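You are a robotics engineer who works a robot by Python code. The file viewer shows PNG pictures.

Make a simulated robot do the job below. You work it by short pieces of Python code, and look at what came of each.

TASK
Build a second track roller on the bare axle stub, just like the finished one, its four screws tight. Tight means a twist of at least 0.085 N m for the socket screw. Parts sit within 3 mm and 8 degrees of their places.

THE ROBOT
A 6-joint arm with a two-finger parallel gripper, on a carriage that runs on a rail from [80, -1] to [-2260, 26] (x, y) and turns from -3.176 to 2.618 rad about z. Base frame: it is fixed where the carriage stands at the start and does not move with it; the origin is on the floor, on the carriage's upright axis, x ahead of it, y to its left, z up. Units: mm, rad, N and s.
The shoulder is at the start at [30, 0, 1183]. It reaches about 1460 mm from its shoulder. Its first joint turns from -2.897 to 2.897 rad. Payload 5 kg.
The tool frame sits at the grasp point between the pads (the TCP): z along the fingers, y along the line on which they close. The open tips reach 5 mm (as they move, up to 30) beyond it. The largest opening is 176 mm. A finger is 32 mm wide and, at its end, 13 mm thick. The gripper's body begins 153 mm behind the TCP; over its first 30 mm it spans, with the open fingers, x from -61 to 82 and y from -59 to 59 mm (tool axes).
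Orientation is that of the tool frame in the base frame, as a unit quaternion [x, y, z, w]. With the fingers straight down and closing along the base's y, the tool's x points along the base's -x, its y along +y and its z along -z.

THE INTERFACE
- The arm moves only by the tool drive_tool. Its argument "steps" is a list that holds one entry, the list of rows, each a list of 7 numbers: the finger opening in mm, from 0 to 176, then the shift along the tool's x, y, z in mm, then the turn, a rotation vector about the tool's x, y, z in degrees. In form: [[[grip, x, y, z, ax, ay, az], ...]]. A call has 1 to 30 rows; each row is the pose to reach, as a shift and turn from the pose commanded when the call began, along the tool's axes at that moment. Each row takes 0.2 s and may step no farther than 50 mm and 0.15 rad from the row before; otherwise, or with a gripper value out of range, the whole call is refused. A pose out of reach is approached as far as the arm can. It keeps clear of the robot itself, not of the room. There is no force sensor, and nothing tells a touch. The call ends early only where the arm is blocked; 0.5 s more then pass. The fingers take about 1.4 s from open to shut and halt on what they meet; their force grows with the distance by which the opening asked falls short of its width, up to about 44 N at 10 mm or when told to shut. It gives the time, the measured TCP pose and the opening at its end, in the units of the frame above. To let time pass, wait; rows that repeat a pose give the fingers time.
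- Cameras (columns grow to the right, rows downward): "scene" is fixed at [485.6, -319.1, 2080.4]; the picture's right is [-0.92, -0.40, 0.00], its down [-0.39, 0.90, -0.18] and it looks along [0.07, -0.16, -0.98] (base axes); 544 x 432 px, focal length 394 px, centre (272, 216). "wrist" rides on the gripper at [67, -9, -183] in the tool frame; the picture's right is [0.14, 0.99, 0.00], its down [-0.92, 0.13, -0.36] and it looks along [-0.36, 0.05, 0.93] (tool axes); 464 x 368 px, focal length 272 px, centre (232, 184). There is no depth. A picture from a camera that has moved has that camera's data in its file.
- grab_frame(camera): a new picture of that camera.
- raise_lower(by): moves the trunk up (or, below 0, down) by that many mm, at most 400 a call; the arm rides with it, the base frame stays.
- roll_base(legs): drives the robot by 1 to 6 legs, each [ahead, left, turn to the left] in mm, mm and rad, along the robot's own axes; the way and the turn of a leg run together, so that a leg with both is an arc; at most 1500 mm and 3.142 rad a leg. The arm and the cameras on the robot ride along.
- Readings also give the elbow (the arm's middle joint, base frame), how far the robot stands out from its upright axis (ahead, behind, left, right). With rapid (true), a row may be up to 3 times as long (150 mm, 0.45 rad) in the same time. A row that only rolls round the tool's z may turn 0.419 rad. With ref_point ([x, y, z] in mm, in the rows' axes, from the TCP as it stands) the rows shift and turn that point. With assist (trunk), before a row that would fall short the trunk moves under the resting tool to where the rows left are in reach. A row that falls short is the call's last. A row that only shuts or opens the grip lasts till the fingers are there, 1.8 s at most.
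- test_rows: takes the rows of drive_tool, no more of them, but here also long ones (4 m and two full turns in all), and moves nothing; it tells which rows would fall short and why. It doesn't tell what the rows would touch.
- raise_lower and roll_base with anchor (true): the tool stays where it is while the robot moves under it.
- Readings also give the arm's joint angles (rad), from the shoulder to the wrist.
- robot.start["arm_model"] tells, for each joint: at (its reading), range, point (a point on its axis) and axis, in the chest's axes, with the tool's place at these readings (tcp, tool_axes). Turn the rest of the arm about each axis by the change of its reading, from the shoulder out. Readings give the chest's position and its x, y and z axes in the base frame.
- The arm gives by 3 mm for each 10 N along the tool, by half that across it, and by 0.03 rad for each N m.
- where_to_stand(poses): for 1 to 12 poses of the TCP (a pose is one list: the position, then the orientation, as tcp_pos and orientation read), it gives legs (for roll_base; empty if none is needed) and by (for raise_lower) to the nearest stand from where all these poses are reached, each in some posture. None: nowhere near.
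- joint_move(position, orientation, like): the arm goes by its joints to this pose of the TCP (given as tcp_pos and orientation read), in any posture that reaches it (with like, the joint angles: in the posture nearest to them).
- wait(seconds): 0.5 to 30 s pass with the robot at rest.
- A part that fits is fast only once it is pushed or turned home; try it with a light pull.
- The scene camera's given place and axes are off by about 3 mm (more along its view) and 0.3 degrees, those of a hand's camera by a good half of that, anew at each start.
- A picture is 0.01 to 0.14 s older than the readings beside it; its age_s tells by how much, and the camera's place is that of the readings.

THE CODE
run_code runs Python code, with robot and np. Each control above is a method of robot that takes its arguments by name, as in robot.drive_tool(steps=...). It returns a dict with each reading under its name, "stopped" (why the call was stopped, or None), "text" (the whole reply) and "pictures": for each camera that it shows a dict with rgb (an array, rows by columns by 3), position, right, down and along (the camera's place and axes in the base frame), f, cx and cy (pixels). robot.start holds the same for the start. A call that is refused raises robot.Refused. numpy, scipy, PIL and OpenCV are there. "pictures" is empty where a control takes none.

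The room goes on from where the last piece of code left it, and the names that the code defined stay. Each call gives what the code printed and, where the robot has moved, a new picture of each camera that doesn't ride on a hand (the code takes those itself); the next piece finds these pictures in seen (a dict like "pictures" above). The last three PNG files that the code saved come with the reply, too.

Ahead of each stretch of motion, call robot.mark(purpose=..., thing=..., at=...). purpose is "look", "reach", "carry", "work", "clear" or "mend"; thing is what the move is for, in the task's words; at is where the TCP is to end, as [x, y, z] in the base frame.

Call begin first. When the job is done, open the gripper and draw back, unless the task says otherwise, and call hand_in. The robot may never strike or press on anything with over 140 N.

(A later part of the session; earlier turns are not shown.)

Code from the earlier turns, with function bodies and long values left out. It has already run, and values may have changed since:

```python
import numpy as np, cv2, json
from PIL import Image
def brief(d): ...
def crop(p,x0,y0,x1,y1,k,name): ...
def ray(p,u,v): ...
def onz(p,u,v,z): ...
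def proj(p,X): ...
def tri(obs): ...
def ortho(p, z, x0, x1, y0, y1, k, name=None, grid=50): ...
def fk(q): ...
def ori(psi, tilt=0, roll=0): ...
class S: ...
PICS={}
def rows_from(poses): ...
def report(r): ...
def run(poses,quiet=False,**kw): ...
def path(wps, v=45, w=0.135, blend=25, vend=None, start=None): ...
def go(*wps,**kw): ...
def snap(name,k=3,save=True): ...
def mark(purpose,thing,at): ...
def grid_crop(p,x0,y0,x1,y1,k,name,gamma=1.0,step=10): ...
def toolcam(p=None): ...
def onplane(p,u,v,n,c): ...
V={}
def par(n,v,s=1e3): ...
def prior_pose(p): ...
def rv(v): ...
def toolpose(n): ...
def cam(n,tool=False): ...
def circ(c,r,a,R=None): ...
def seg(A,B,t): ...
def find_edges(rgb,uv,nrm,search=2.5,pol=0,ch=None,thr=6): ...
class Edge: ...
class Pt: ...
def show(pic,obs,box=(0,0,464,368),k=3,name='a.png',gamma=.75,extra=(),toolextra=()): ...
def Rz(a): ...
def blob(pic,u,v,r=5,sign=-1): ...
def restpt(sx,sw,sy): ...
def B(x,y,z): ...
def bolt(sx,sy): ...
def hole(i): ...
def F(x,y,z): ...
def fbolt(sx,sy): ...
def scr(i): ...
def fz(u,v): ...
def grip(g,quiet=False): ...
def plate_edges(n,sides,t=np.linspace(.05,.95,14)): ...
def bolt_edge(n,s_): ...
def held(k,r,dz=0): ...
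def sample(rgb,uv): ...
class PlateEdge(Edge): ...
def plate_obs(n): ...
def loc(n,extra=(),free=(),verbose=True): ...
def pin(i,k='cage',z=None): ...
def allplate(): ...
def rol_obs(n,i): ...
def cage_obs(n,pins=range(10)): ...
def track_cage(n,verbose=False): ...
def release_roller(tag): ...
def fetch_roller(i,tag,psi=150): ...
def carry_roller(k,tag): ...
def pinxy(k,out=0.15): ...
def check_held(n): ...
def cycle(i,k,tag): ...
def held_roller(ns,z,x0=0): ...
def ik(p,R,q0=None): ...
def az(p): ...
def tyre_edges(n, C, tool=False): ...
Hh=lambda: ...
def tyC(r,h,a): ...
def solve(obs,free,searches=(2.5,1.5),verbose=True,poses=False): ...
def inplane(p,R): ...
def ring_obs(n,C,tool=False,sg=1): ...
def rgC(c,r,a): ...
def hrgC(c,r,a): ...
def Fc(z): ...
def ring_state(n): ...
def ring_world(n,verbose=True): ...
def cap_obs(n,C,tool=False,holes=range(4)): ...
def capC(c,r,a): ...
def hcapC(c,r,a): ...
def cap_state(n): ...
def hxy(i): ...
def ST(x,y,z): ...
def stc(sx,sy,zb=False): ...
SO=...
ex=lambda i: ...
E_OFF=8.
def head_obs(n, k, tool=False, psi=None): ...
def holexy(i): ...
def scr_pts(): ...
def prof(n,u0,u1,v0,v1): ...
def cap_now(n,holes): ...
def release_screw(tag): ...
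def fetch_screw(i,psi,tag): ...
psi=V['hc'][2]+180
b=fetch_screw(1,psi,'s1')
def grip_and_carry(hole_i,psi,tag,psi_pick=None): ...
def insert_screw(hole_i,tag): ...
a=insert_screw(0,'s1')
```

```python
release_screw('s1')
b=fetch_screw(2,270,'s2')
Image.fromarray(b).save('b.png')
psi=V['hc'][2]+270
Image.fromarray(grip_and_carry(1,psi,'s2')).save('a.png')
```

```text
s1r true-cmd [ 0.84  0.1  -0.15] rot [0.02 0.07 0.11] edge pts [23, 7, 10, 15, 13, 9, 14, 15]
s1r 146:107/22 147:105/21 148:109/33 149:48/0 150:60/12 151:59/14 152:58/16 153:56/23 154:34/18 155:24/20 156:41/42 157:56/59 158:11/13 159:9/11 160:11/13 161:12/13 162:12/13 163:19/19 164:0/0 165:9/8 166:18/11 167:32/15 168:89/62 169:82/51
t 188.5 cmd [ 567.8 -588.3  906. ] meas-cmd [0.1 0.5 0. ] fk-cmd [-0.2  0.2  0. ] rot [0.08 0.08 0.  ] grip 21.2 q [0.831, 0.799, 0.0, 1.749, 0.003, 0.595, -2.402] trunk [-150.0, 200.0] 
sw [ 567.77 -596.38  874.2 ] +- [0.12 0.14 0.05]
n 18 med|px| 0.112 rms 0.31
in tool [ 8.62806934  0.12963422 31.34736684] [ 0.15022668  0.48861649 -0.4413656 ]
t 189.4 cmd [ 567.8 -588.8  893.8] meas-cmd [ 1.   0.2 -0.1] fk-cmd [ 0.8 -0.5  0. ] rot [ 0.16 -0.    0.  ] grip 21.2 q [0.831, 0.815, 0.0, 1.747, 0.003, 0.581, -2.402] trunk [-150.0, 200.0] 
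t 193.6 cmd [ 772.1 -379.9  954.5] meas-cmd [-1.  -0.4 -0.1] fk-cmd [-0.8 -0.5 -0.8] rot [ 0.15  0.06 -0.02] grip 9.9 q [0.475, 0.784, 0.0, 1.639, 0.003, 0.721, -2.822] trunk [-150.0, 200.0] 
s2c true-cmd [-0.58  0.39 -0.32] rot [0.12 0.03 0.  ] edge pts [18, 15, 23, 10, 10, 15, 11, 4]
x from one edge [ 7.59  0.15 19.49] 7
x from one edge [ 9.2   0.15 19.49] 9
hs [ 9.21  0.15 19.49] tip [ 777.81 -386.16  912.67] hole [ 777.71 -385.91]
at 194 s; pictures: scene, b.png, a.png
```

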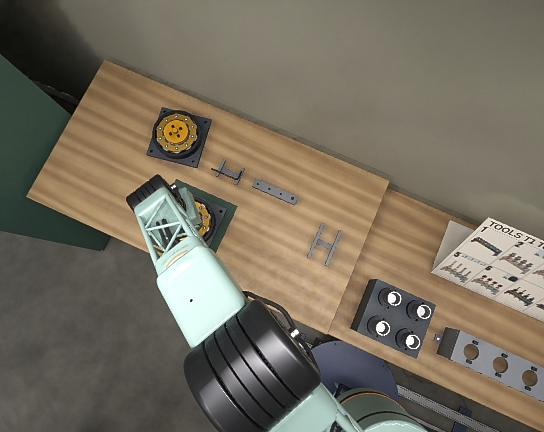

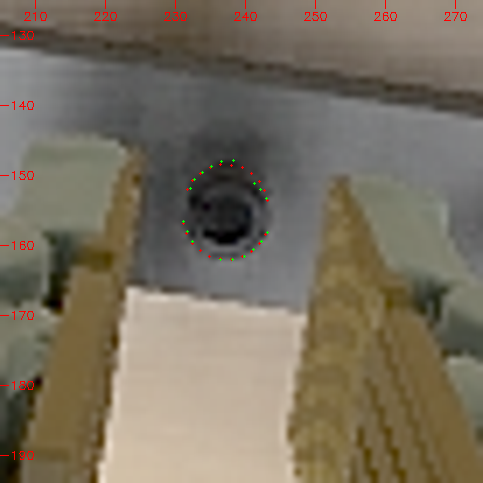

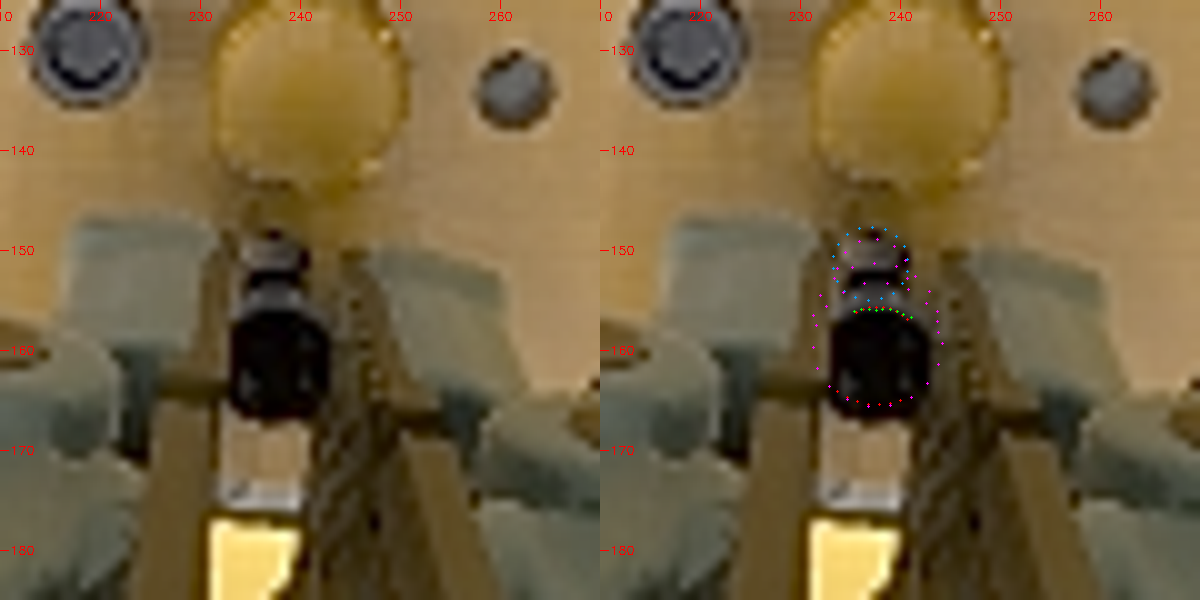

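```python
V['hs'][0]=7.55
a=insert_screw(1,'s2')
release_screw('s2')
b=fetch_screw(3,140,'s3')
Image.fromarray(b).save('b.png');Image.fromarray(a).save('c.png')
psi=V['hc'][2]
Image.fromarray(grip_and_carry(2,psi,'s3')).save('a.png')
```

```text
t 195.8 cmd [ 772.9 -380.7  937.1] meas-cmd [-1.1 -0.1  0.4] fk-cmd [-1.3 -0.1  0.1] rot [ 0.19  0.17 -0.17] grip 9.9 q [0.475, 0.803, 0.0, 1.641, 0.002, 0.702, -2.82] trunk [-150.0, 200.0] 
s2d true-cmd [-0.56  0.37  0.26] rot [ 0.1   0.19 -0.04] edge pts [20, 15, 22, 7, 9, 15, 11, 5]
tip [ 777.41 -385.81  895.84] hole [ 777.71 -385.91]
s2c 150:41/28 151:48/39 152:1/0 153:17/14 154:34/31 155:33/30 156:0/0 157:1/0 158:1/0 159:2/1 160:2/0 161:2/0 162:2/0 163:2/0 164:2/0 165:1/0 166:5/0 167:55/17 168:115/60 169:121/57
s2d 150:54/9 151:33/1 152:33/6 153:32/13 154:51/43 155:36/34 156:4/4 157:7/8 158:8/8 159:3/2 160:5/4 161:5/4 162:5/4 163:3/2 164:0/0 165:8/8 166:16/15 167:20/17 168:6/0 169:10/1
s2r true-cmd [ 0.26  0.66 -0.58] rot [ 0.09  0.02 -0.02] edge pts [20, 15, 23, 8, 10, 15, 12, 12]
s2r 146:74/10 147:77/16 148:71/17 149:93/47 150:45/7 151:33/2 152:35/7 153:30/8 154:44/31 155:38/33 156:17/15 157:10/9 158:8/7 159:1/2 160:4/5 161:4/5 162:5/5 163:3/3 164:3/2 165:6/5 166:14/10 167:14/2 168:36/12 169:40/9
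t 203.2 cmd [ 534.3 -600.8  906. ] meas-cmd [-0.3  0.6 -0.6] fk-cmd [ 0.9 -0.1 -0.3] rot [-0.07  0.15 -0.13] grip 21.9 q [0.871, 0.787, 0.0, 1.782, -0.003, 0.571, -0.169] trunk [-150.0, 200.0] 
sw [ 527.5  -595.93  874.2 ] +- [0.11 0.12 0.05]
n 21 med|px| 0.171 rms 0.233
in tool [ 8.22620216 -0.48245181 30.9455699 ] [-0.15766858 -0.05667876 -0.85740974]
t 204.4 cmd [ 533.3 -600.8  893.8] meas-cmd [-0.4 -1.1 -1.3] fk-cmd [-0.7 -0.3 -0.5] rot [-0.07  0.15 -0.13] grip 21.9 q [0.874, 0.801, 0.0, 1.787, -0.002, 0.553, -0.171] trunk [-150.0, 200.0] 
t 210.0 cmd [ 771.5 -416.9  954.5] meas-cmd [ 1.4 -2.2 -0.3] fk-cmd [ 1.   0.  -0.5] rot [ 0.04 -0.11  0.19] grip 9.8 q [0.513, 0.803, 0.0, 1.592, 0.005, 0.745, 1.848] trunk [-150.0, 200.0] 
s3c true-cmd [ 0.34 -0.35 -0.74] rot [ 0.06 -0.11  0.12] edge pts [11, 2, 20, 15, 20, 12, 10, 14]
x from one edge [ 6.94  0.15 19.44] 7
x from one edge [ 6.87  0.15 19.44] 9
hs [ 6.9   0.15 19.44] tip [ 776.9  -412.52  912.34] hole [ 777.43 -411.32]
at 210 s; pictures: scene, b.png, c.png, a.png
```

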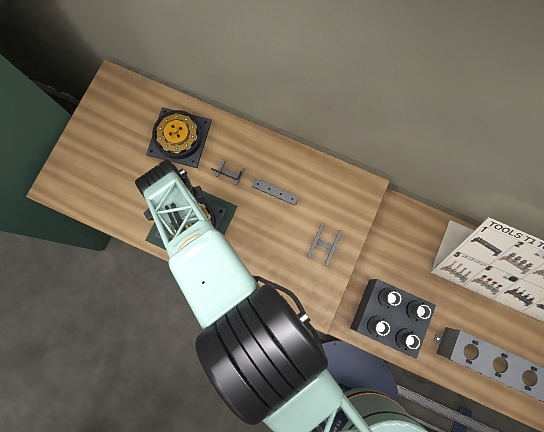

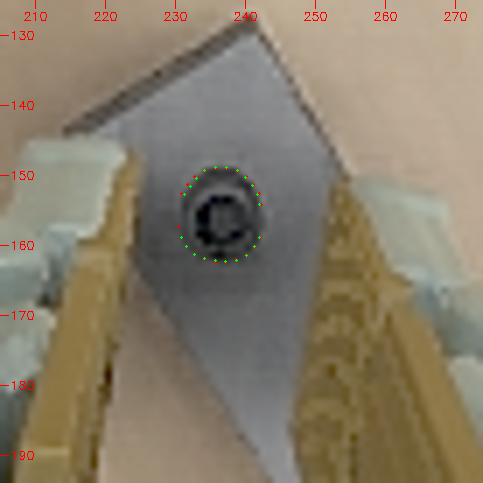

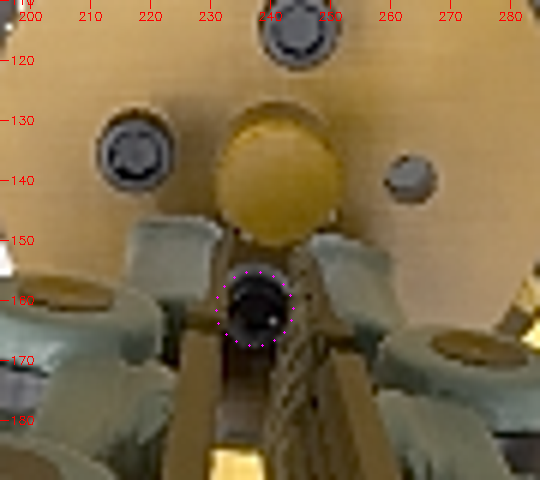

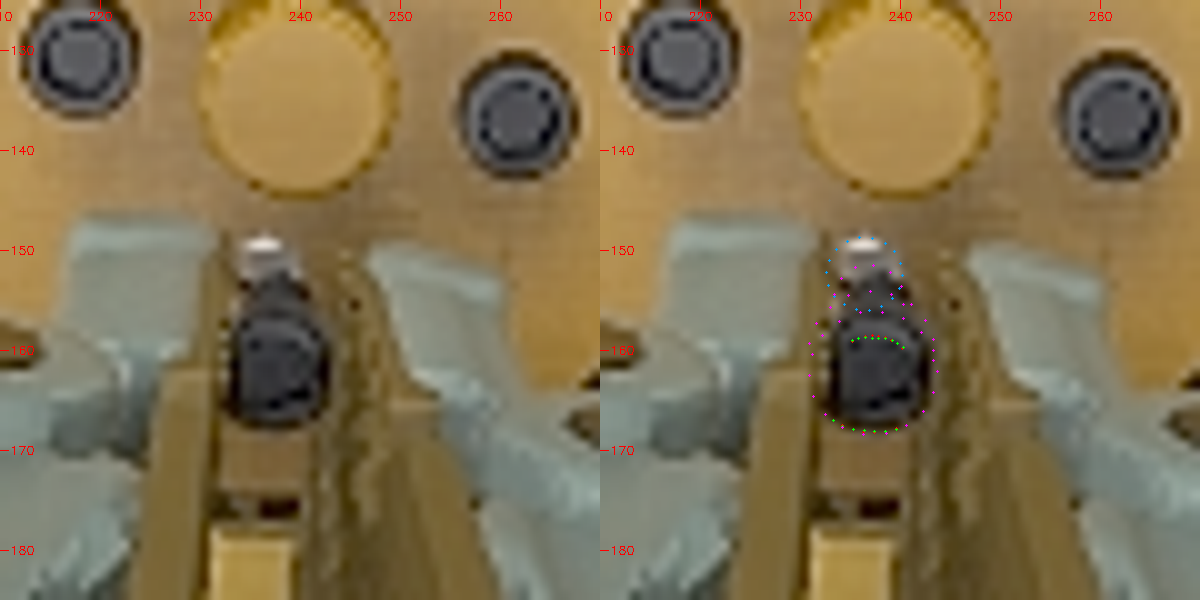

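```python
a=insert_screw(2,'s3')
release_screw('s3')
Image.fromarray(a).save('a.png')
grid_crop(PICS['r0'],270,0,440,110,8,'b.png',.6)
grid_crop(PICS['t2'],0,70,110,160,10,'c.png',.6)
```

```text
t 212.1 cmd [ 772.1 -415.9  937. ] meas-cmd [ 0.3 -1.6  0.6] fk-cmd [1.  0.5 0.8] rot [ 0.15 -0.06  0.19] grip 9.8 q [0.511, 0.82, 0.0, 1.597, 0.005, 0.724, 1.85] trunk [-150.0, 200.0] 
s3d true-cmd [ 0.32 -0.27 -0.24] rot [ 0.14 -0.06  0.12] edge pts [11, 4, 20, 15, 19, 9, 10, 14]
tip [ 777.5  -411.31  895.37] hole [ 777.43 -411.32]
s3c 150:76/61 151:85/74 152:50/43 153:28/24 154:37/33 155:41/36 156:26/23 157:53/53 158:44/46 159:27/30 160:30/34 161:27/30 162:28/30 163:28/30 164:21/22 165:10/10 166:34/32 167:18/4 168:71/36 169:83/32
s3d 150:111/30 151:85/28 152:84/43 153:83/47 154:83/55 155:46/33 156:32/29 157:50/52 158:55/58 159:19/23 160:35/38 161:32/34 162:33/35 163:34/36 164:32/33 165:5/5 166:26/26 167:35/31 168:26/16 169:37/17
s3r true-cmd [ 0.41 -0.02 -0.49] rot [ 0.09 -0.03  0.11] edge pts [14, 7, 19, 15, 20, 9, 11, 14]
s3r 146:155/53 147:154/50 148:152/48 149:151/50 150:113/25 151:92/24 152:98/44 153:95/46 154:98/59 155:49/27 156:35/28 157:52/53 158:70/74 159:24/27 160:41/45 161:38/41 162:38/41 163:38/41 164:41/42 165:14/15 166:38/40 167:43/39 168:38/19 169:68/31
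at 213 s; pictures: scene, a.png, b.png, c.png
```

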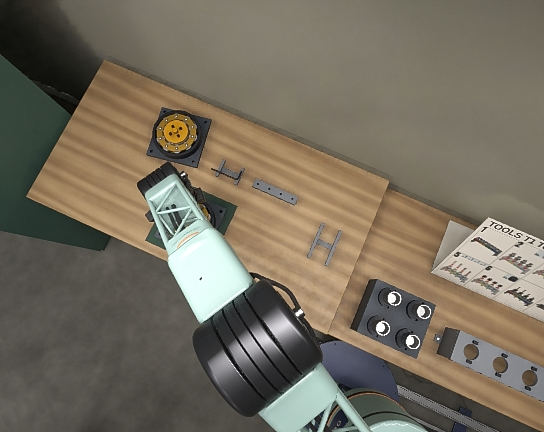

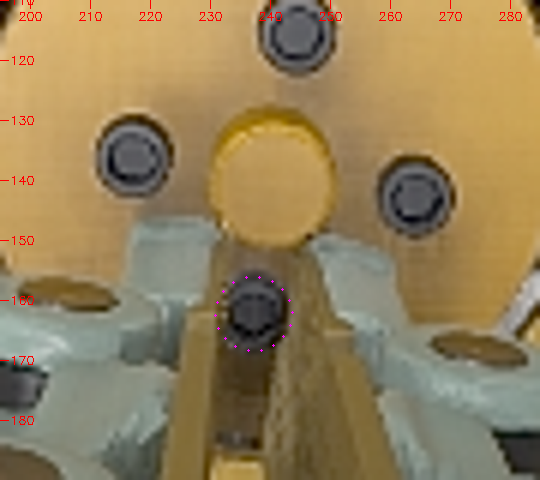

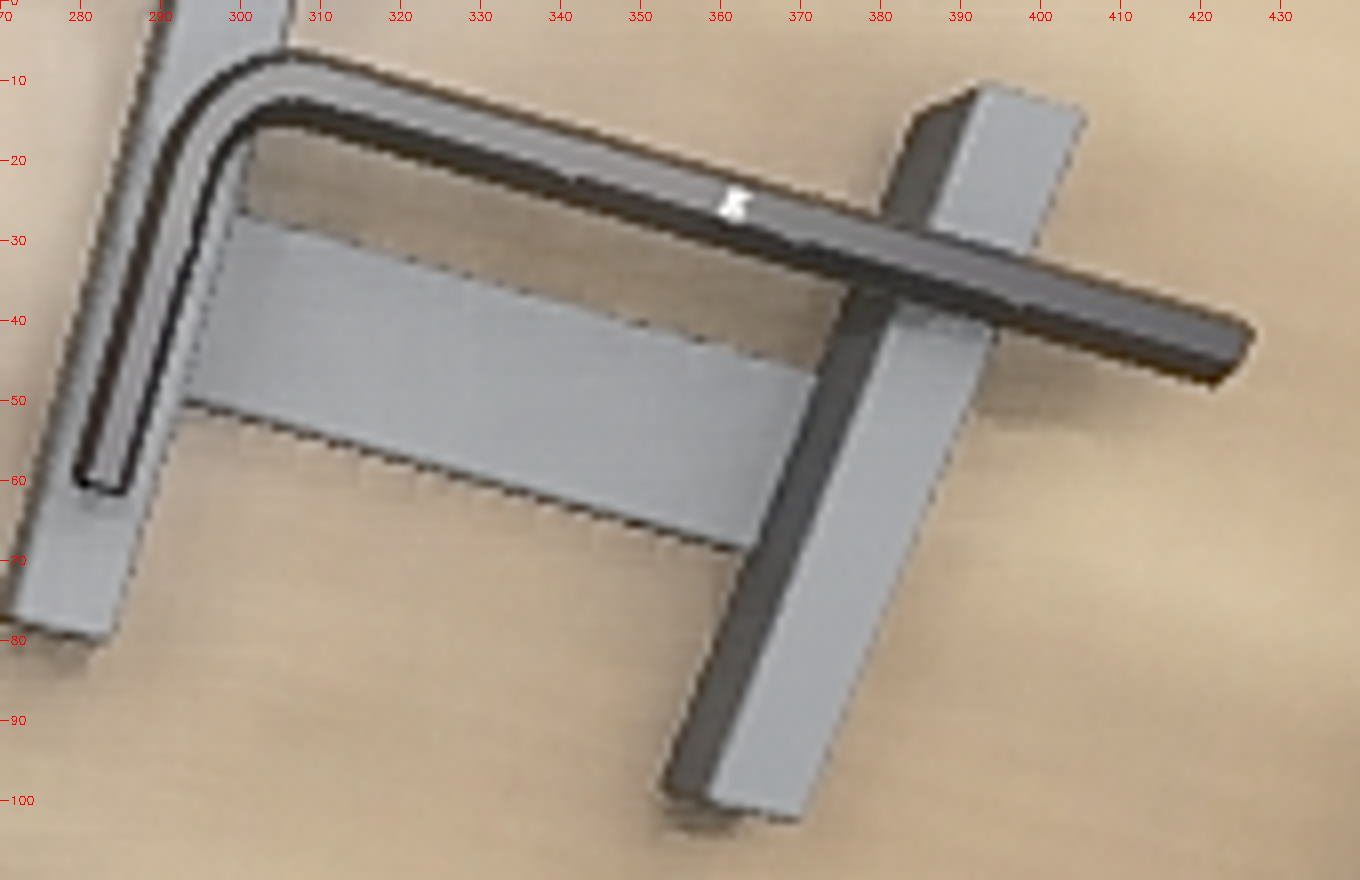

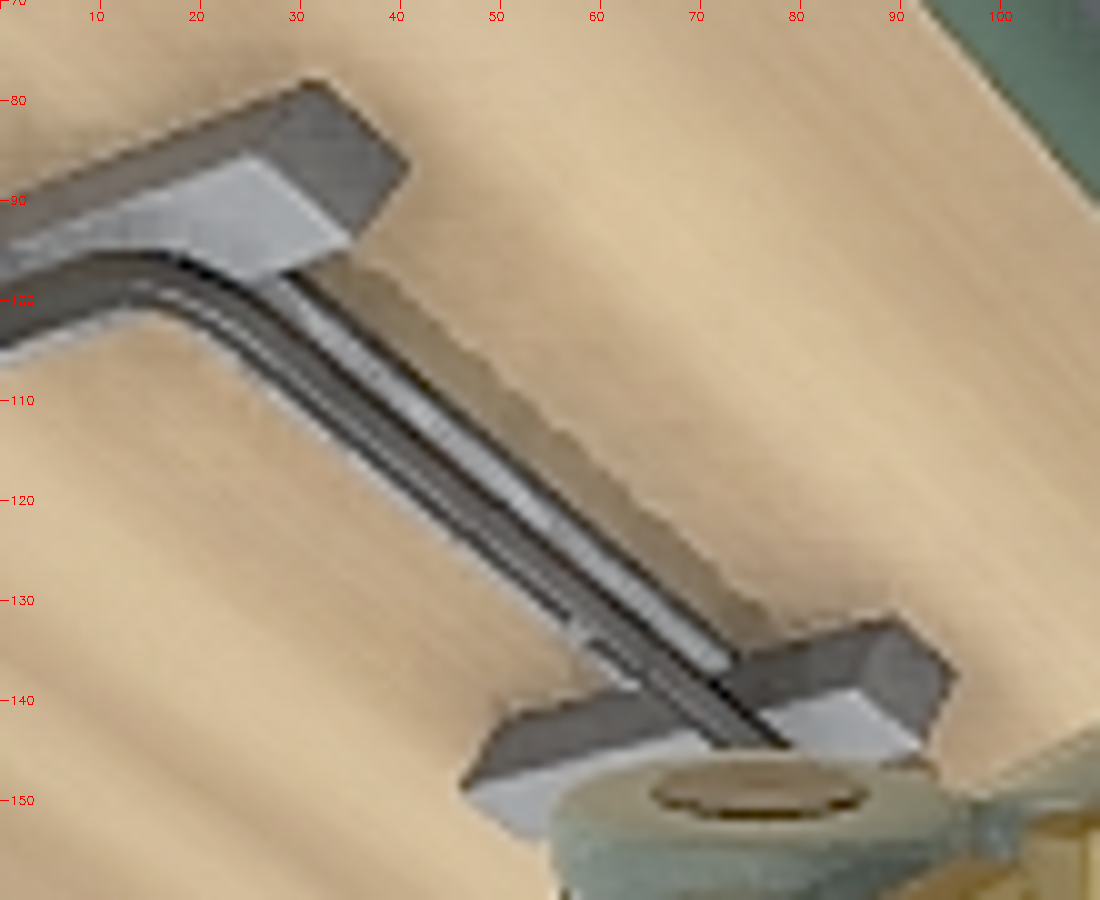

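```python
zk=V['rest'][2]+5
for n,P in {'r0':dict(dot=(361.8,25.6),tip=(425.3,42.7),near=(320,13.0),short=(283.3,61),short2=(291.5,30)),'w3':dict(dot=(333.4,32.9),tip=(388.6,47.6),near=(300,23),short=(267.3,63)),'w2':dict(dot=(310.7,94.5),tip=(300.2,138.3),short=(283.5,38.2))}.items():
    print(n,{k:onz(cam(n),*uv,zk).round(1)[:2] for k,uv in P.items()})
print(V['rest'],V['restd'])
c=cam('t2');print(tri([(c,25,85.6),(cam('w2'),339.7,35.5)]))
def rect_view(n,C,half=7,k=22):
    xs=np.arange(-half,half,1/k);X,Y=np.meshgrid(xs,-xs);P=np.stack([C[0]+X,C[1]+Y,np.full_like(X,C[2])],-1)
    uv=proj(cam(n),P).astype(np.float32)-0.5
    im=cv2.remap(PICS[n]['rgb'],uv[...,0],uv[...,1],cv2.INTER_CUBIC).astype(float)
    return np.clip(im*1.8,0,255).astype(np.uint8)
rows=[]
for i,N in {3:['s1d','s1r','s2d','s3d','s3r'],0:['s2c','s2d','s3c','s3d','s3r'],1:['s3c','s3d','s3r','s3r','s3r']}.items():
    rows.append(np.hstack([rect_view(n,[*hxy(i)[:2],918]) for n in N]))
Image.fromarray(np.vstack(rows)).save('a.png')
```

```text
r0 {'dot': array([ 759.1, -583.4]), 'tip': array([ 805.7, -583.2]), 'near': array([ 729.1, -582.7]), 'short': array([ 713.8, -616.1]), 'short2': array([ 713.7, -596.5])}
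w3 {'dot': array([ 758.7, -583.1]), 'tip': array([ 805.7, -583. ]), 'near': array([ 730.8, -582.6]), 'short': array([ 713.7, -615.9])}
w2 {'dot': array([ 759.1, -583.1]), 'tip': array([ 805.3, -584. ]), 'short': array([ 713.3, -616.2])}
[ 748.15415768 -598.31569994  859.75747038   -0.56024669] [34.14301326  4.74011398 29.81710291]
(array([ 709.43602674, -568.700444  ,  860.81082211]), [array([-0.06, -0.06]), array([-0.01,  0.07])])
at 213 s; pictures: a.png
```

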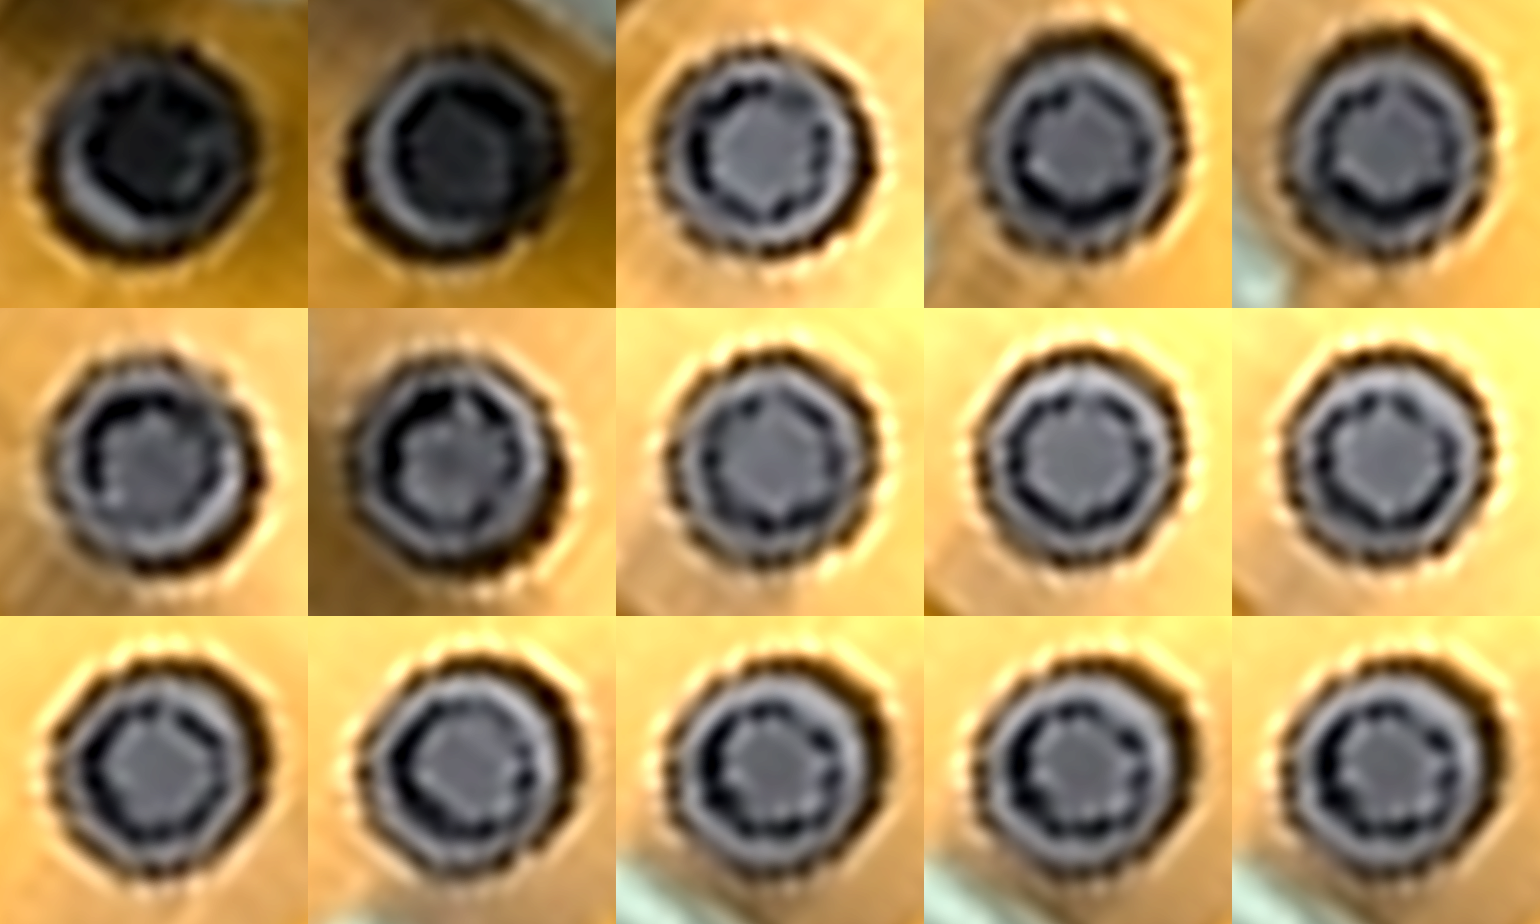

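```python
def hexphase(n,C,rs=(2.3,2.55,2.8,3.05)):
    a=np.arange(0,360,5.);z=0
    for r in rs:
        g=sample(PICS[n]['rgb'],proj(cam(n),circ(C,r,a))).mean(1);z=z+(g*np.exp(6j*np.radians(a))).mean()
    return np.degrees(np.angle(z))/6%60,abs(z)/len(rs)
for i,N in {3:['s1d','s1r','s2d','s3c','s3d','s3r'],0:['s2c','s2d','s3c','s3d','s3r'],1:['s3c','s3d','s3r'],2:['s3r']}.items():
    print(i,[np.round(hexphase(n,[*hxy(i)[:2],917.3]),1).tolist() for n in N])
def joints_along(P,every=3,q=None):
    q=np.array(S.last['joint angles'] if q is None else q);Q=[]
    for k,(p,R,g) in enumerate(P):
        q,e=ik(p,R,q);Q.append(q)
        if k%every==0 or k==len(P)-1: print(k,p.round(0),q[[0,1,3,4,5,6]].round(2),round(e,1))
    return q
KEYZ=862.6;REACH=26.5
for beta in (45,):
    Rk=ori(-0.4,-beta);corner=np.array([760,-583.2,854.6]);pk=corner-Rk@[-16.5,0,REACH]
    print('pick tcp',pk)
    P=path([(S.p+[0,0,24],None,15,12),(pk+[-10,10,60],Rk,16,45),(pk,Rk,16,10)]);q=joints_along(P)
    tipT=Rk.T@(np.array([805.6,-583.5,KEYZ])-pk);print('tip in tool',tipT)
    Rs=ori(-0.4,90-beta);ps=np.array([648,-597.2,880])-Rs@tipT
    P=path([(pk+[0,0,40],Rk,0,12),(ps+[0,0,30],Rs,0,45),(ps,Rs,0,10)],start=(pk,Rk,0));q=joints_along(P,q=q)
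```

```text
3 [[18.9, 0.8], [31.3, 0.1], [31.1, 0.9], [25.0, 1.6], [27.7, 2.1], [25.9, 1.7]]
0 [[31.9, 2.1], [27.4, 3.8], [27.1, 2.3], [26.5, 2.3], [34.7, 2.2]]
1 [[6.7, 1.5], [16.0, 1.8], [7.0, 2.8]]
2 [[14.5, 0.7]]
pick tcp [ 752.92910451 -583.15063504  885.00559159]
0 [ 772. -416.  942.] [ 0.51  0.82  1.6  -0.    0.73  1.86] 0.0
3 [ 768. -439.  959.] [0.57 0.78 1.64 0.15 0.66 1.79] 0.0
6 [ 757. -496.  953.] [0.72 0.77 1.76 0.76 0.47 1.37] 0.0
9 [ 746. -554.  947.] [0.84 0.81 1.86 1.59 0.52 0.75] 0.0
12 [ 746. -576.  926.] [0.87 0.86 1.87 1.82 0.59 0.58] 0.0
15 [ 751. -581.  897.] [0.87 0.9  1.85 1.86 0.6  0.54] 0.0
17 [ 753. -583.  885.] [0.87 0.92 1.85 1.87 0.6  0.52] 0.0
tip in tool [21.40161866 -0.01835278 53.08791016]
0 [ 753. -583.  889.] [0.87 0.91 1.85 1.86 0.6  0.53] 0.0
3 [ 752. -583.  921.] [0.87 0.87 1.85 1.78 0.57 0.63] 0.0
6 [ 734. -586.  934.] [0.8  0.82 1.7  0.77 0.43 1.67] 0.0
9 [ 713. -590.  943.] [0.72 0.87 1.46 0.02 0.79 2.42] 0.0
12 [ 692. -594.  953.] [ 0.65  1.    1.18 -0.23  1.28  2.6 ] 0.0
15 [ 672. -597.  960.] [ 0.6   1.18  0.88 -0.4   1.72  2.62] 0.0
18 [ 670. -597.  936.] [ 0.6   1.23  0.84 -0.41  1.75  2.62] 0.0
19 [ 670. -597.  933.] [ 0.6   1.23  0.84 -0.41  1.74  2.62] 0.0
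at 213 s; pictures: none, as the robot has not moved
```

```python
beta=45;Rk=ori(-0.4,-beta);corner=np.array([760,-583.2,854.0]);pk=corner-Rk@[-16.5,0,REACH]
mark('reach','hex key',pk)
P=path([(S.p+[0,0,26],None,15,12),(pk+[-4,12,62],Rk,16,45),(pk+[0,0,40],Rk,16,15),(pk+[0,0,22],Rk,16,8)],w=.11)
tr=robot.test_rows(steps=[rows_from(P)])['text'];print(len(P),tr);assert 'every row' in tr
run(P);snap('y0')
```

```text
18 every row is in reach
t 217.1 cmd [ 752.9 -583.2  906.4] meas-cmd [ 1.3 -0.7  0.3] fk-cmd [ 1.2 -0.1  1. ] rot [-0.12 -0.18  0.1 ] grip 16.2 q [0.873, 0.89, 0.0, 1.848, 1.834, 0.595, 0.56] trunk [-150.0, 200.0]
at 217 s; pictures: scene, y0.png
```

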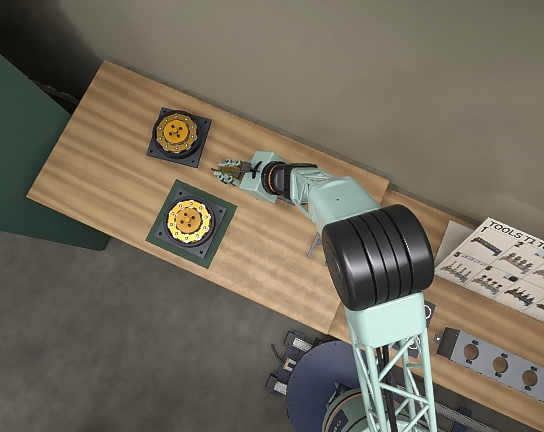

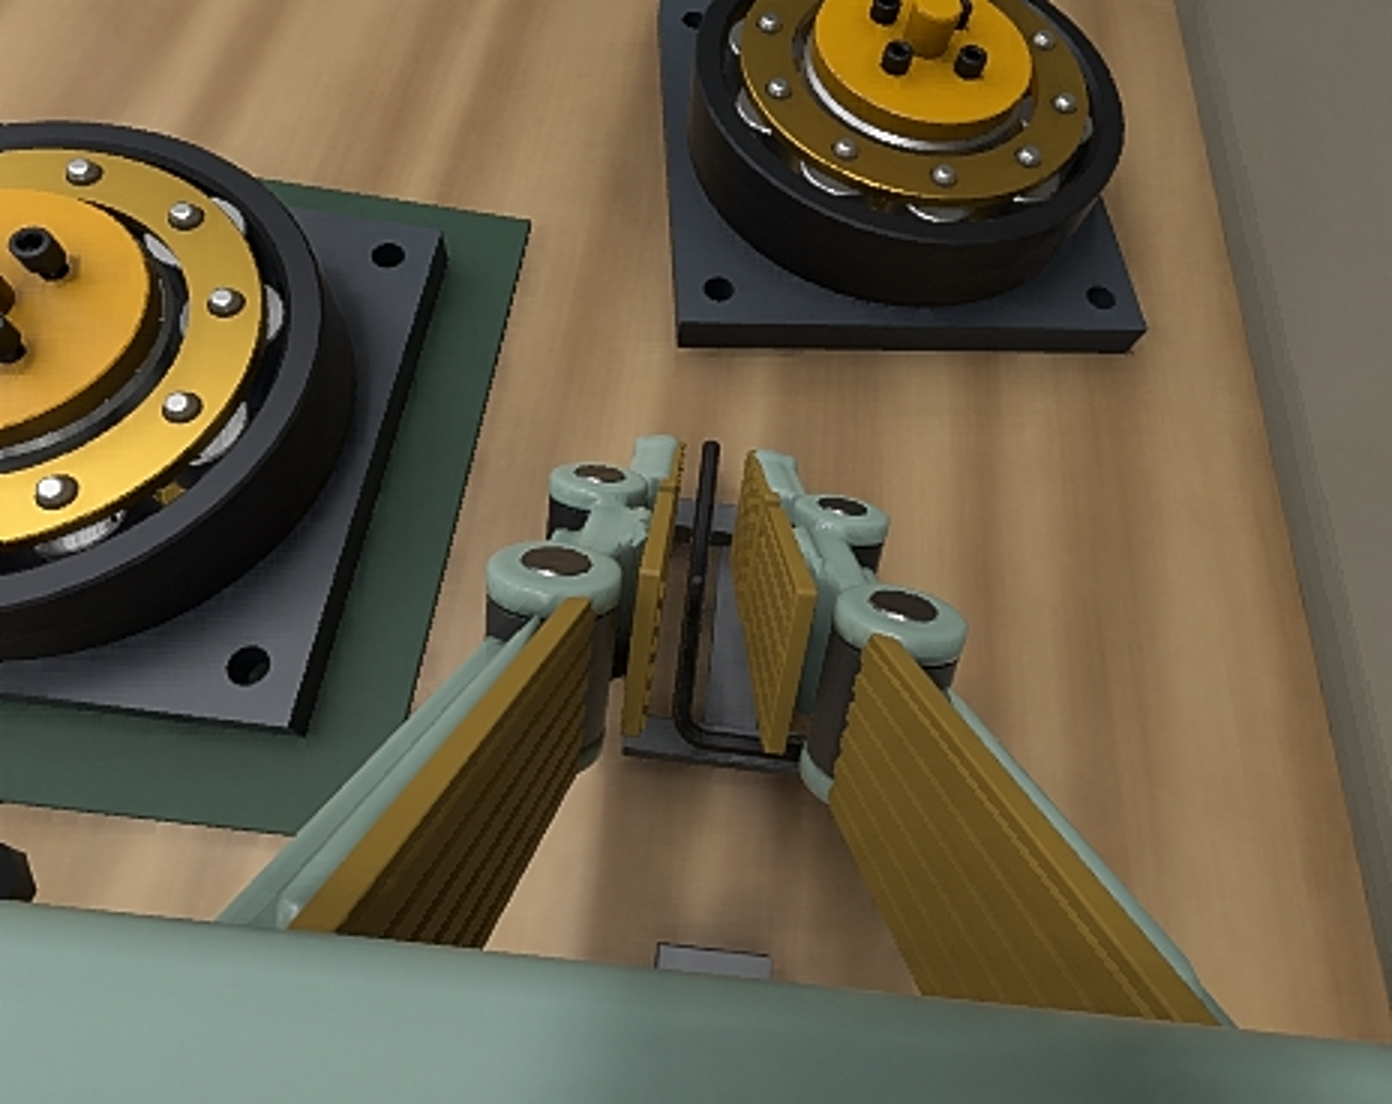

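```python
t,R=loc('y0')
par('key',[805.6,-583.4,862.6,-0.4],[2,2,.5,2])
def keyP(s,off=0,dz=0): return V['key'][:3]+np.stack([-np.asarray(s,float),0*np.asarray(s,float)+off,0*np.asarray(s,float)+dz],-1)@Rz(V['key'][3]).T
par('kw',[2.85],.2)
KO=[Edge(n,(lambda s,o=o:keyP(s,o*V['kw'][0])),np.r_[np.arange(3,16,2),np.arange(32,80,3)],pol=-o,thr=6) for n in ('y0','r0','w3','w2') for o in (1,-1)]
for e in KO: e.pol=0
solve(KO,['key','kw'],searches=(1.5,1.))
print('tip from y0',onz(cam('y0'),711.5/3,441/3,V['key'][2]+1))
show('y0',KO,(200,135,280,265),9,'a.png',.6)
```

```text
n 81 med|px| 0.089 rms 0.132
y0 true-cmd [0.38 0.58 0.14] rot [-0.04 -0.12  0.14] edge pts [30, 15, 9, 15, 0, 0, 12, 0]
key [ 805.6  -583.79  862.8    -0.63] +- [2.   0.06 0.2  0.06]
kw [2.78] +- [0.02]
n 179 med|px| 0.2 rms 0.247
tip from y0 [ 806.89007032 -583.58815398  863.80199204]
at 217 s; pictures: a.png
```

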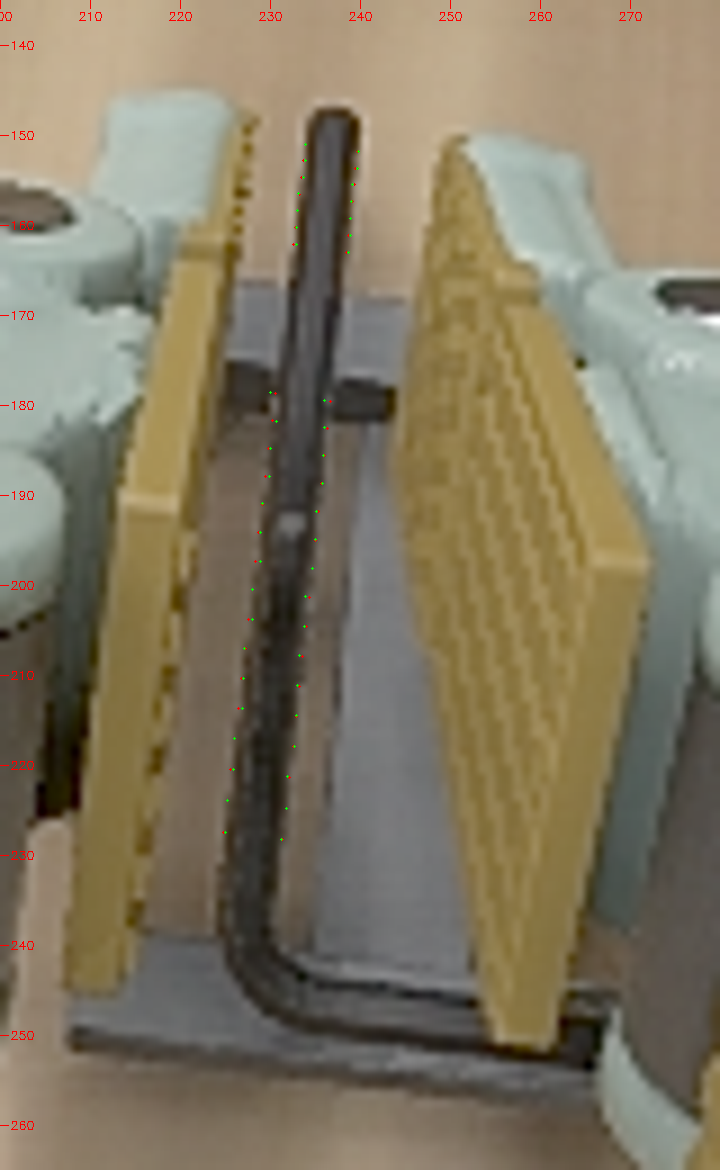

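```python
KEY0=V['key'].copy()
Rk=ori(-0.63,-beta);pk=np.array([760,-583.4,854.0])-Rk@[-16.5,0,REACH]
go((pk+[0,0,8],Rk,15,6),(pk,Rk,14,4))
r=grip(0);snap('y1',save=False);loc('y1')
assert 3<r['grip_width']<7.5
mark('carry','hex key',[670,-597,925])
go((pk+[0,0,22],None,None,7))
snap('y2',save=False)
a=grid_crop(PICS['y1'],200,120,290,270,6,None,.6);b=grid_crop(PICS['y2'],200,120,290,270,6,None,.6)
Image.fromarray(np.hstack([a,b])).save('a.png')
```

```text
t 218.6 cmd [ 752.9 -583.3  884.4] meas-cmd [-0.   0.6 -0.1] fk-cmd [1.2 0.7 0.1] rot [ 0.01 -0.28  0.01] grip 14.4 q [0.871, 0.92, 0.0, 1.848, 1.885, 0.6, 0.51] trunk [-150.0, 200.0] 
t 219.4 cmd [ 752.9 -583.3  884.4] meas-cmd [-0.1  0.5 -0.2] fk-cmd [1.2 0.7 0.1] rot [ 0.01 -0.28  0.01] grip 6.3 q [0.871, 0.92, 0.0, 1.848, 1.885, 0.6, 0.51] trunk [-150.0, 200.0] 
n 78 med|px| 0.097 rms 0.134
y1 true-cmd [ 0.44  0.98 -0.87] rot [-0.04 -0.1  -0.04] edge pts [30, 15, 8, 15, 0, 0, 10, 0]
t 220.8 cmd [ 752.9 -583.3  906.4] meas-cmd [ 1.5 -0.2 -1. ] fk-cmd [-0.1 -0.6 -0.2] rot [ 0.01 -0.28  0.01] grip 6.3 q [0.873, 0.89, 0.0, 1.852, 1.847, 0.592, 0.555] trunk [-150.0, 200.0]
at 221 s; pictures: scene, a.png
```

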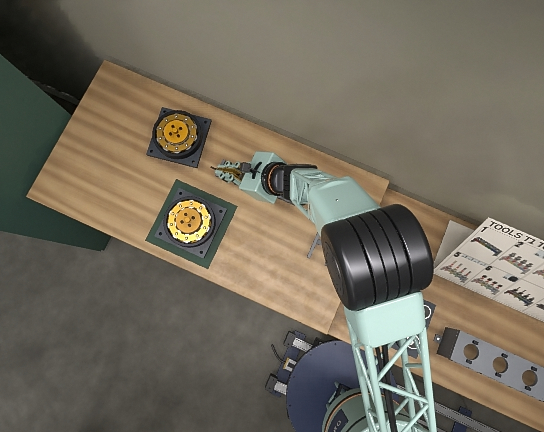

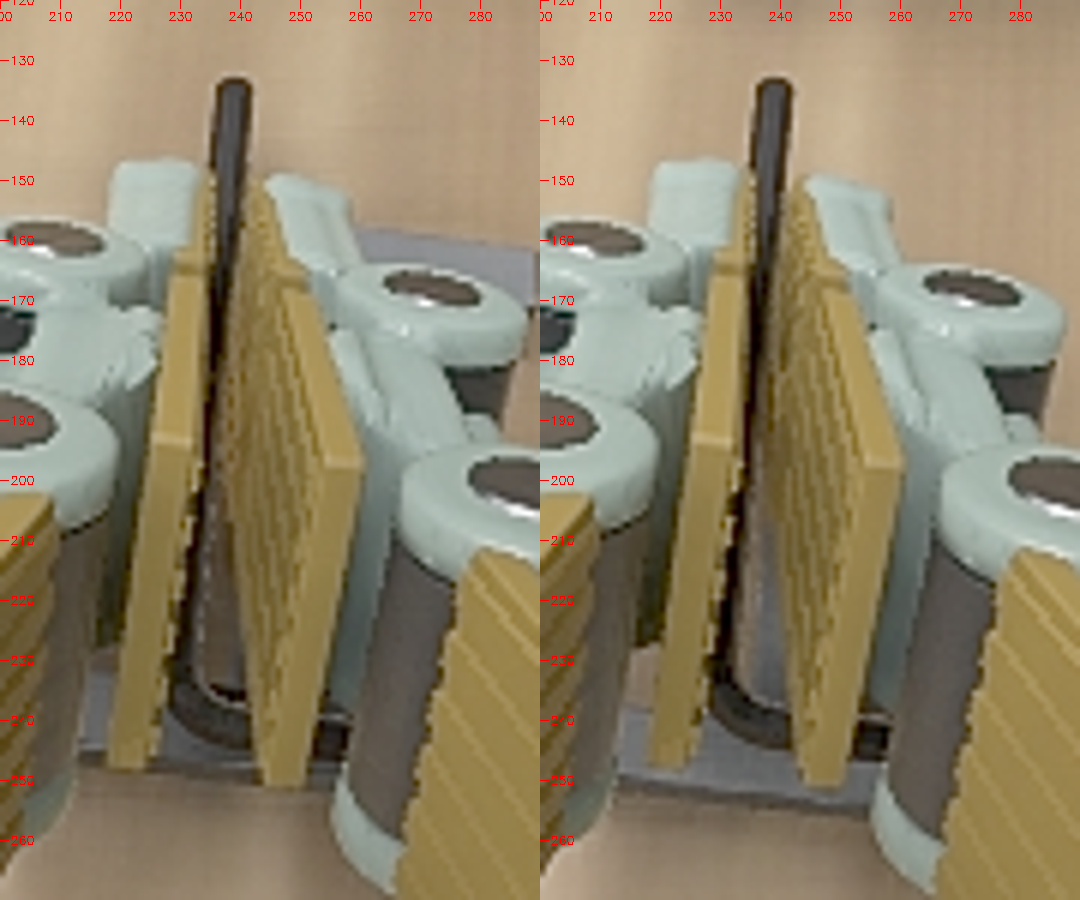

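```python
t1,R1=toolpose('y1')
tipw=onz(cam('y1'),239.1,132.9,KEY0[2]+2.1);print('tip edge',tipw)
tipT=R1.T@(np.array([tipw[0],KEY0[1],KEY0[2]])-t1);dT=R1.T@(Rz(KEY0[3])@[1,0,0]);print(tipT,dT)
tipT[1]=0.15
Rs=ori(-0.63,90-beta);HOLE=np.array([647.9,-597.2]);ps=np.array([*HOLE,869])-Rs@tipT
P=path([(S.p+[-6,-1,22],None,0,20),(ps+[0,0,28],Rs,0,45),(ps+[0,0,14],Rs,0,10),(ps,Rs,0,6)],w=.115)
print(np.round([(p+R@tipT)[2] for p,R,g in P]))
tr=robot.test_rows(steps=[rows_from(P)])['text'];print(len(P),tr);assert 'every row' in tr
run(P);snap('y3')
grid_crop(PICS['y3'],205,100,275,170,14,'a.png',.7)
```

```text
tip edge [ 806.25576574 -582.67418544  864.90199204]
[22.65250699  0.81653756 52.1096436 ] [ 0.70588098 -0.00058491  0.70833022]
[892. 903. 903. 899. 895. 892. 890. 888. 887. 886. 887. 888. 889. 892. 895. 891. 883. 876. 871. 869.]
20 every row is in reach
t 225.2 cmd [ 668.7 -597.3  921.9] meas-cmd [ 0.5 -0.   0.4] fk-cmd [-0.2 -0.1 -0.4] rot [ 0.16  0.18 -0.18] grip 6.3 q [0.602, 1.246, 0.0, 0.838, -0.41, 1.742, 2.627] trunk [-150.0, 200.0]
at 225 s; pictures: scene, y3.png, a.png
```

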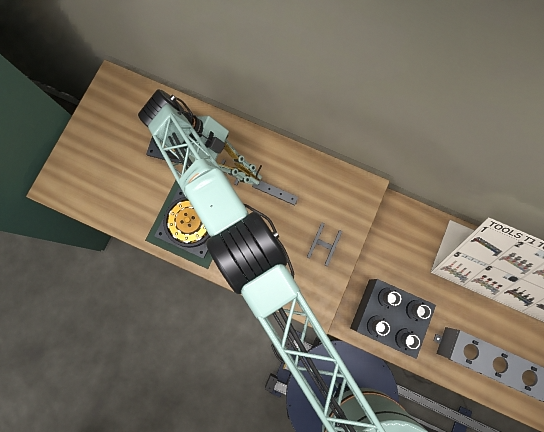

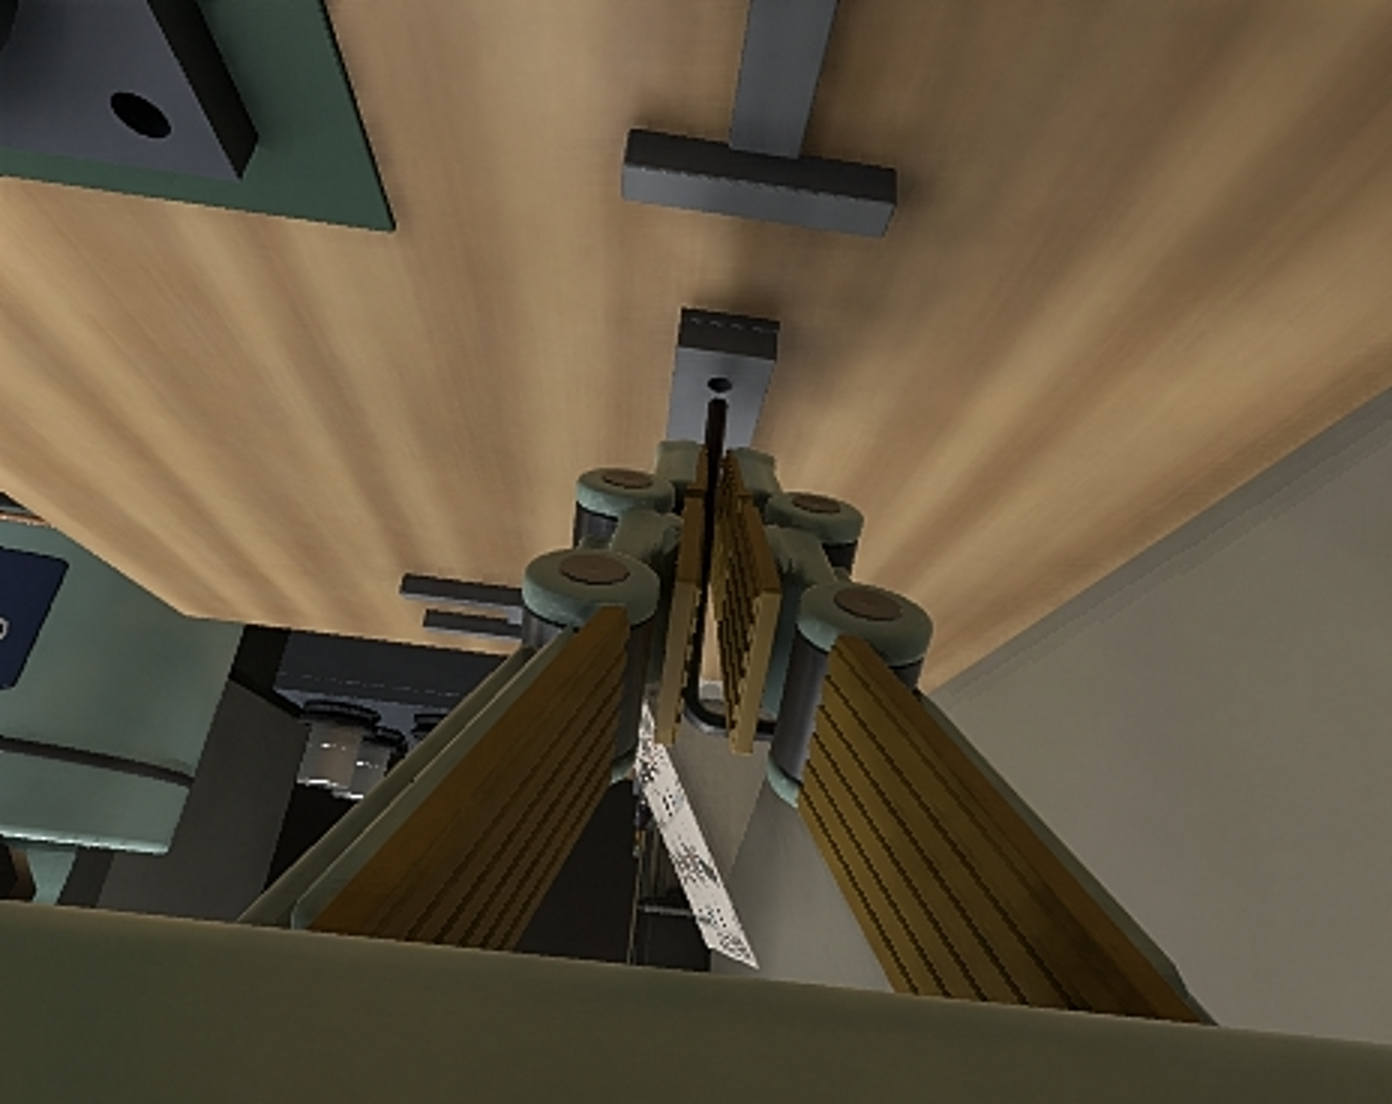

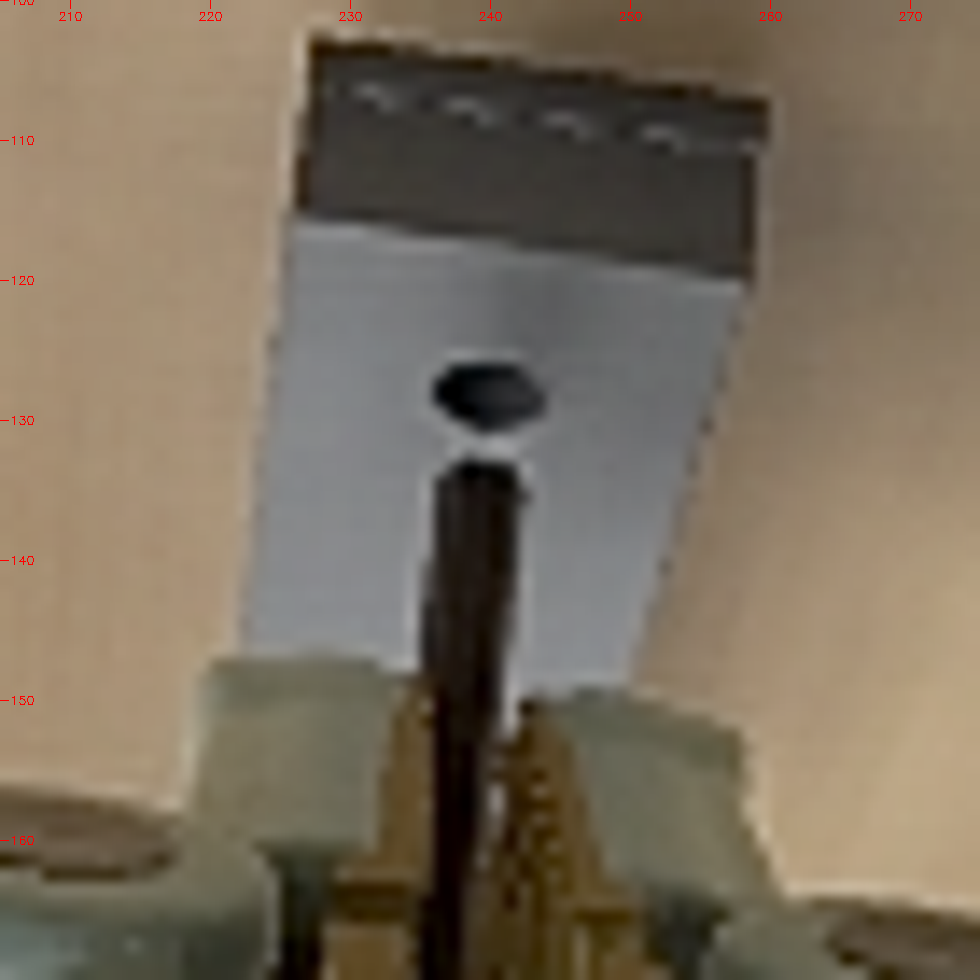

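```python
par('shole',[647.9,-597.2,3.3],[1,1,.3])
def strip_edges(n,sides):
    C=[(-1,-1),(1,-1),(1,1),(-1,1)];out=[]
    for i,tt in sides.items():
        a,b=C[i],C[(i+1)%4];out.append(Edge(n,(lambda t,a=a,b=b:seg(stc(*a)(),stc(*b)(),t)),np.linspace(*tt,10),pol=1,ch=[-.4,0,1],thr=5))
    return out
def hole_edge(n): return Edge(n,lambda a:circ([*V['shole'][:2],V['stripd'][0]],V['shole'][2],a),np.arange(0,360,15),pol=-1,thr=10)
X=[hole_edge('y3')]+strip_edges('y3',{0:(.8,.98),1:(.1,.9),2:(.02,.2)})+[Pt('y3',restpt(*k),np.array(uv)/3,sig=.6) for k,uv in {(1,0,0):(0,0),(-1,1,1):(623,163),(-1,-1,1):(622,197),(-1,1,-1):(897,203),(-1,-1,-1):(884,236)}.items() if k!=(1,0,0)]
for n in ('w3','r0','s1','w1'): X+=strip_edges(n,{0:(.7,.98),1:(.1,.9)} if n in('w3','r0') else {1:(.1,.6)} if n=='s1' else {0:(.05,.95),1:(.1,.9),2:(.05,.95),3:(.1,.9)})
t,R=loc('y3',extra=X+SO,free=['shole','strip','stripd'])
par('kt',tipT,[.01,1,.01])
def keyT(s,off): return V['kt']-np.asarray(s,float)[:,None]*dT+[0,off,0]
KE=[Edge('y3',lambda s,o=o:keyT(s,o*2.78),np.arange(2,13,1.),tool=True) for o in (1,-1)]
solve(KE,['kt'],searches=(1.5,1.));tip=t+R@V['kt'];print('tip',tip,'hole',V['shole'],V['stripd'])
show('y3',X+KE,(200,35,305,160),9,'a.png',.7,toolextra=[V['kt']+2.1*np.array([dT[2],0,-dT[0]])])
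```

```text
shole [ 647.38 -597.33    3.5 ] +- [0.31 0.19 0.09]
strip [ 588.03 -596.77   -0.65] +- [0.24 0.18 0.12]
stripd [862.25  74.55  13.34] +- [0.24 0.14 0.07]
n 201 med|px| 0.109 rms 0.197
y3 true-cmd [ 0.41 -0.17  0.08] rot [ 0.05  0.11 -0.13] edge pts [7, 15, 0, 0, 0, 0, 8, 0]
kt [22.65  0.21 52.11] +- [0.01 0.08 0.01]
n 22 med|px| 0.12 rms 0.169
tip [ 648.2067485  -597.33565611  869.1243427 ] hole [ 647.38407022 -597.32595541    3.49619951] [862.25173584  74.54561772  13.3418296 ]
at 225 s; pictures: a.png
```

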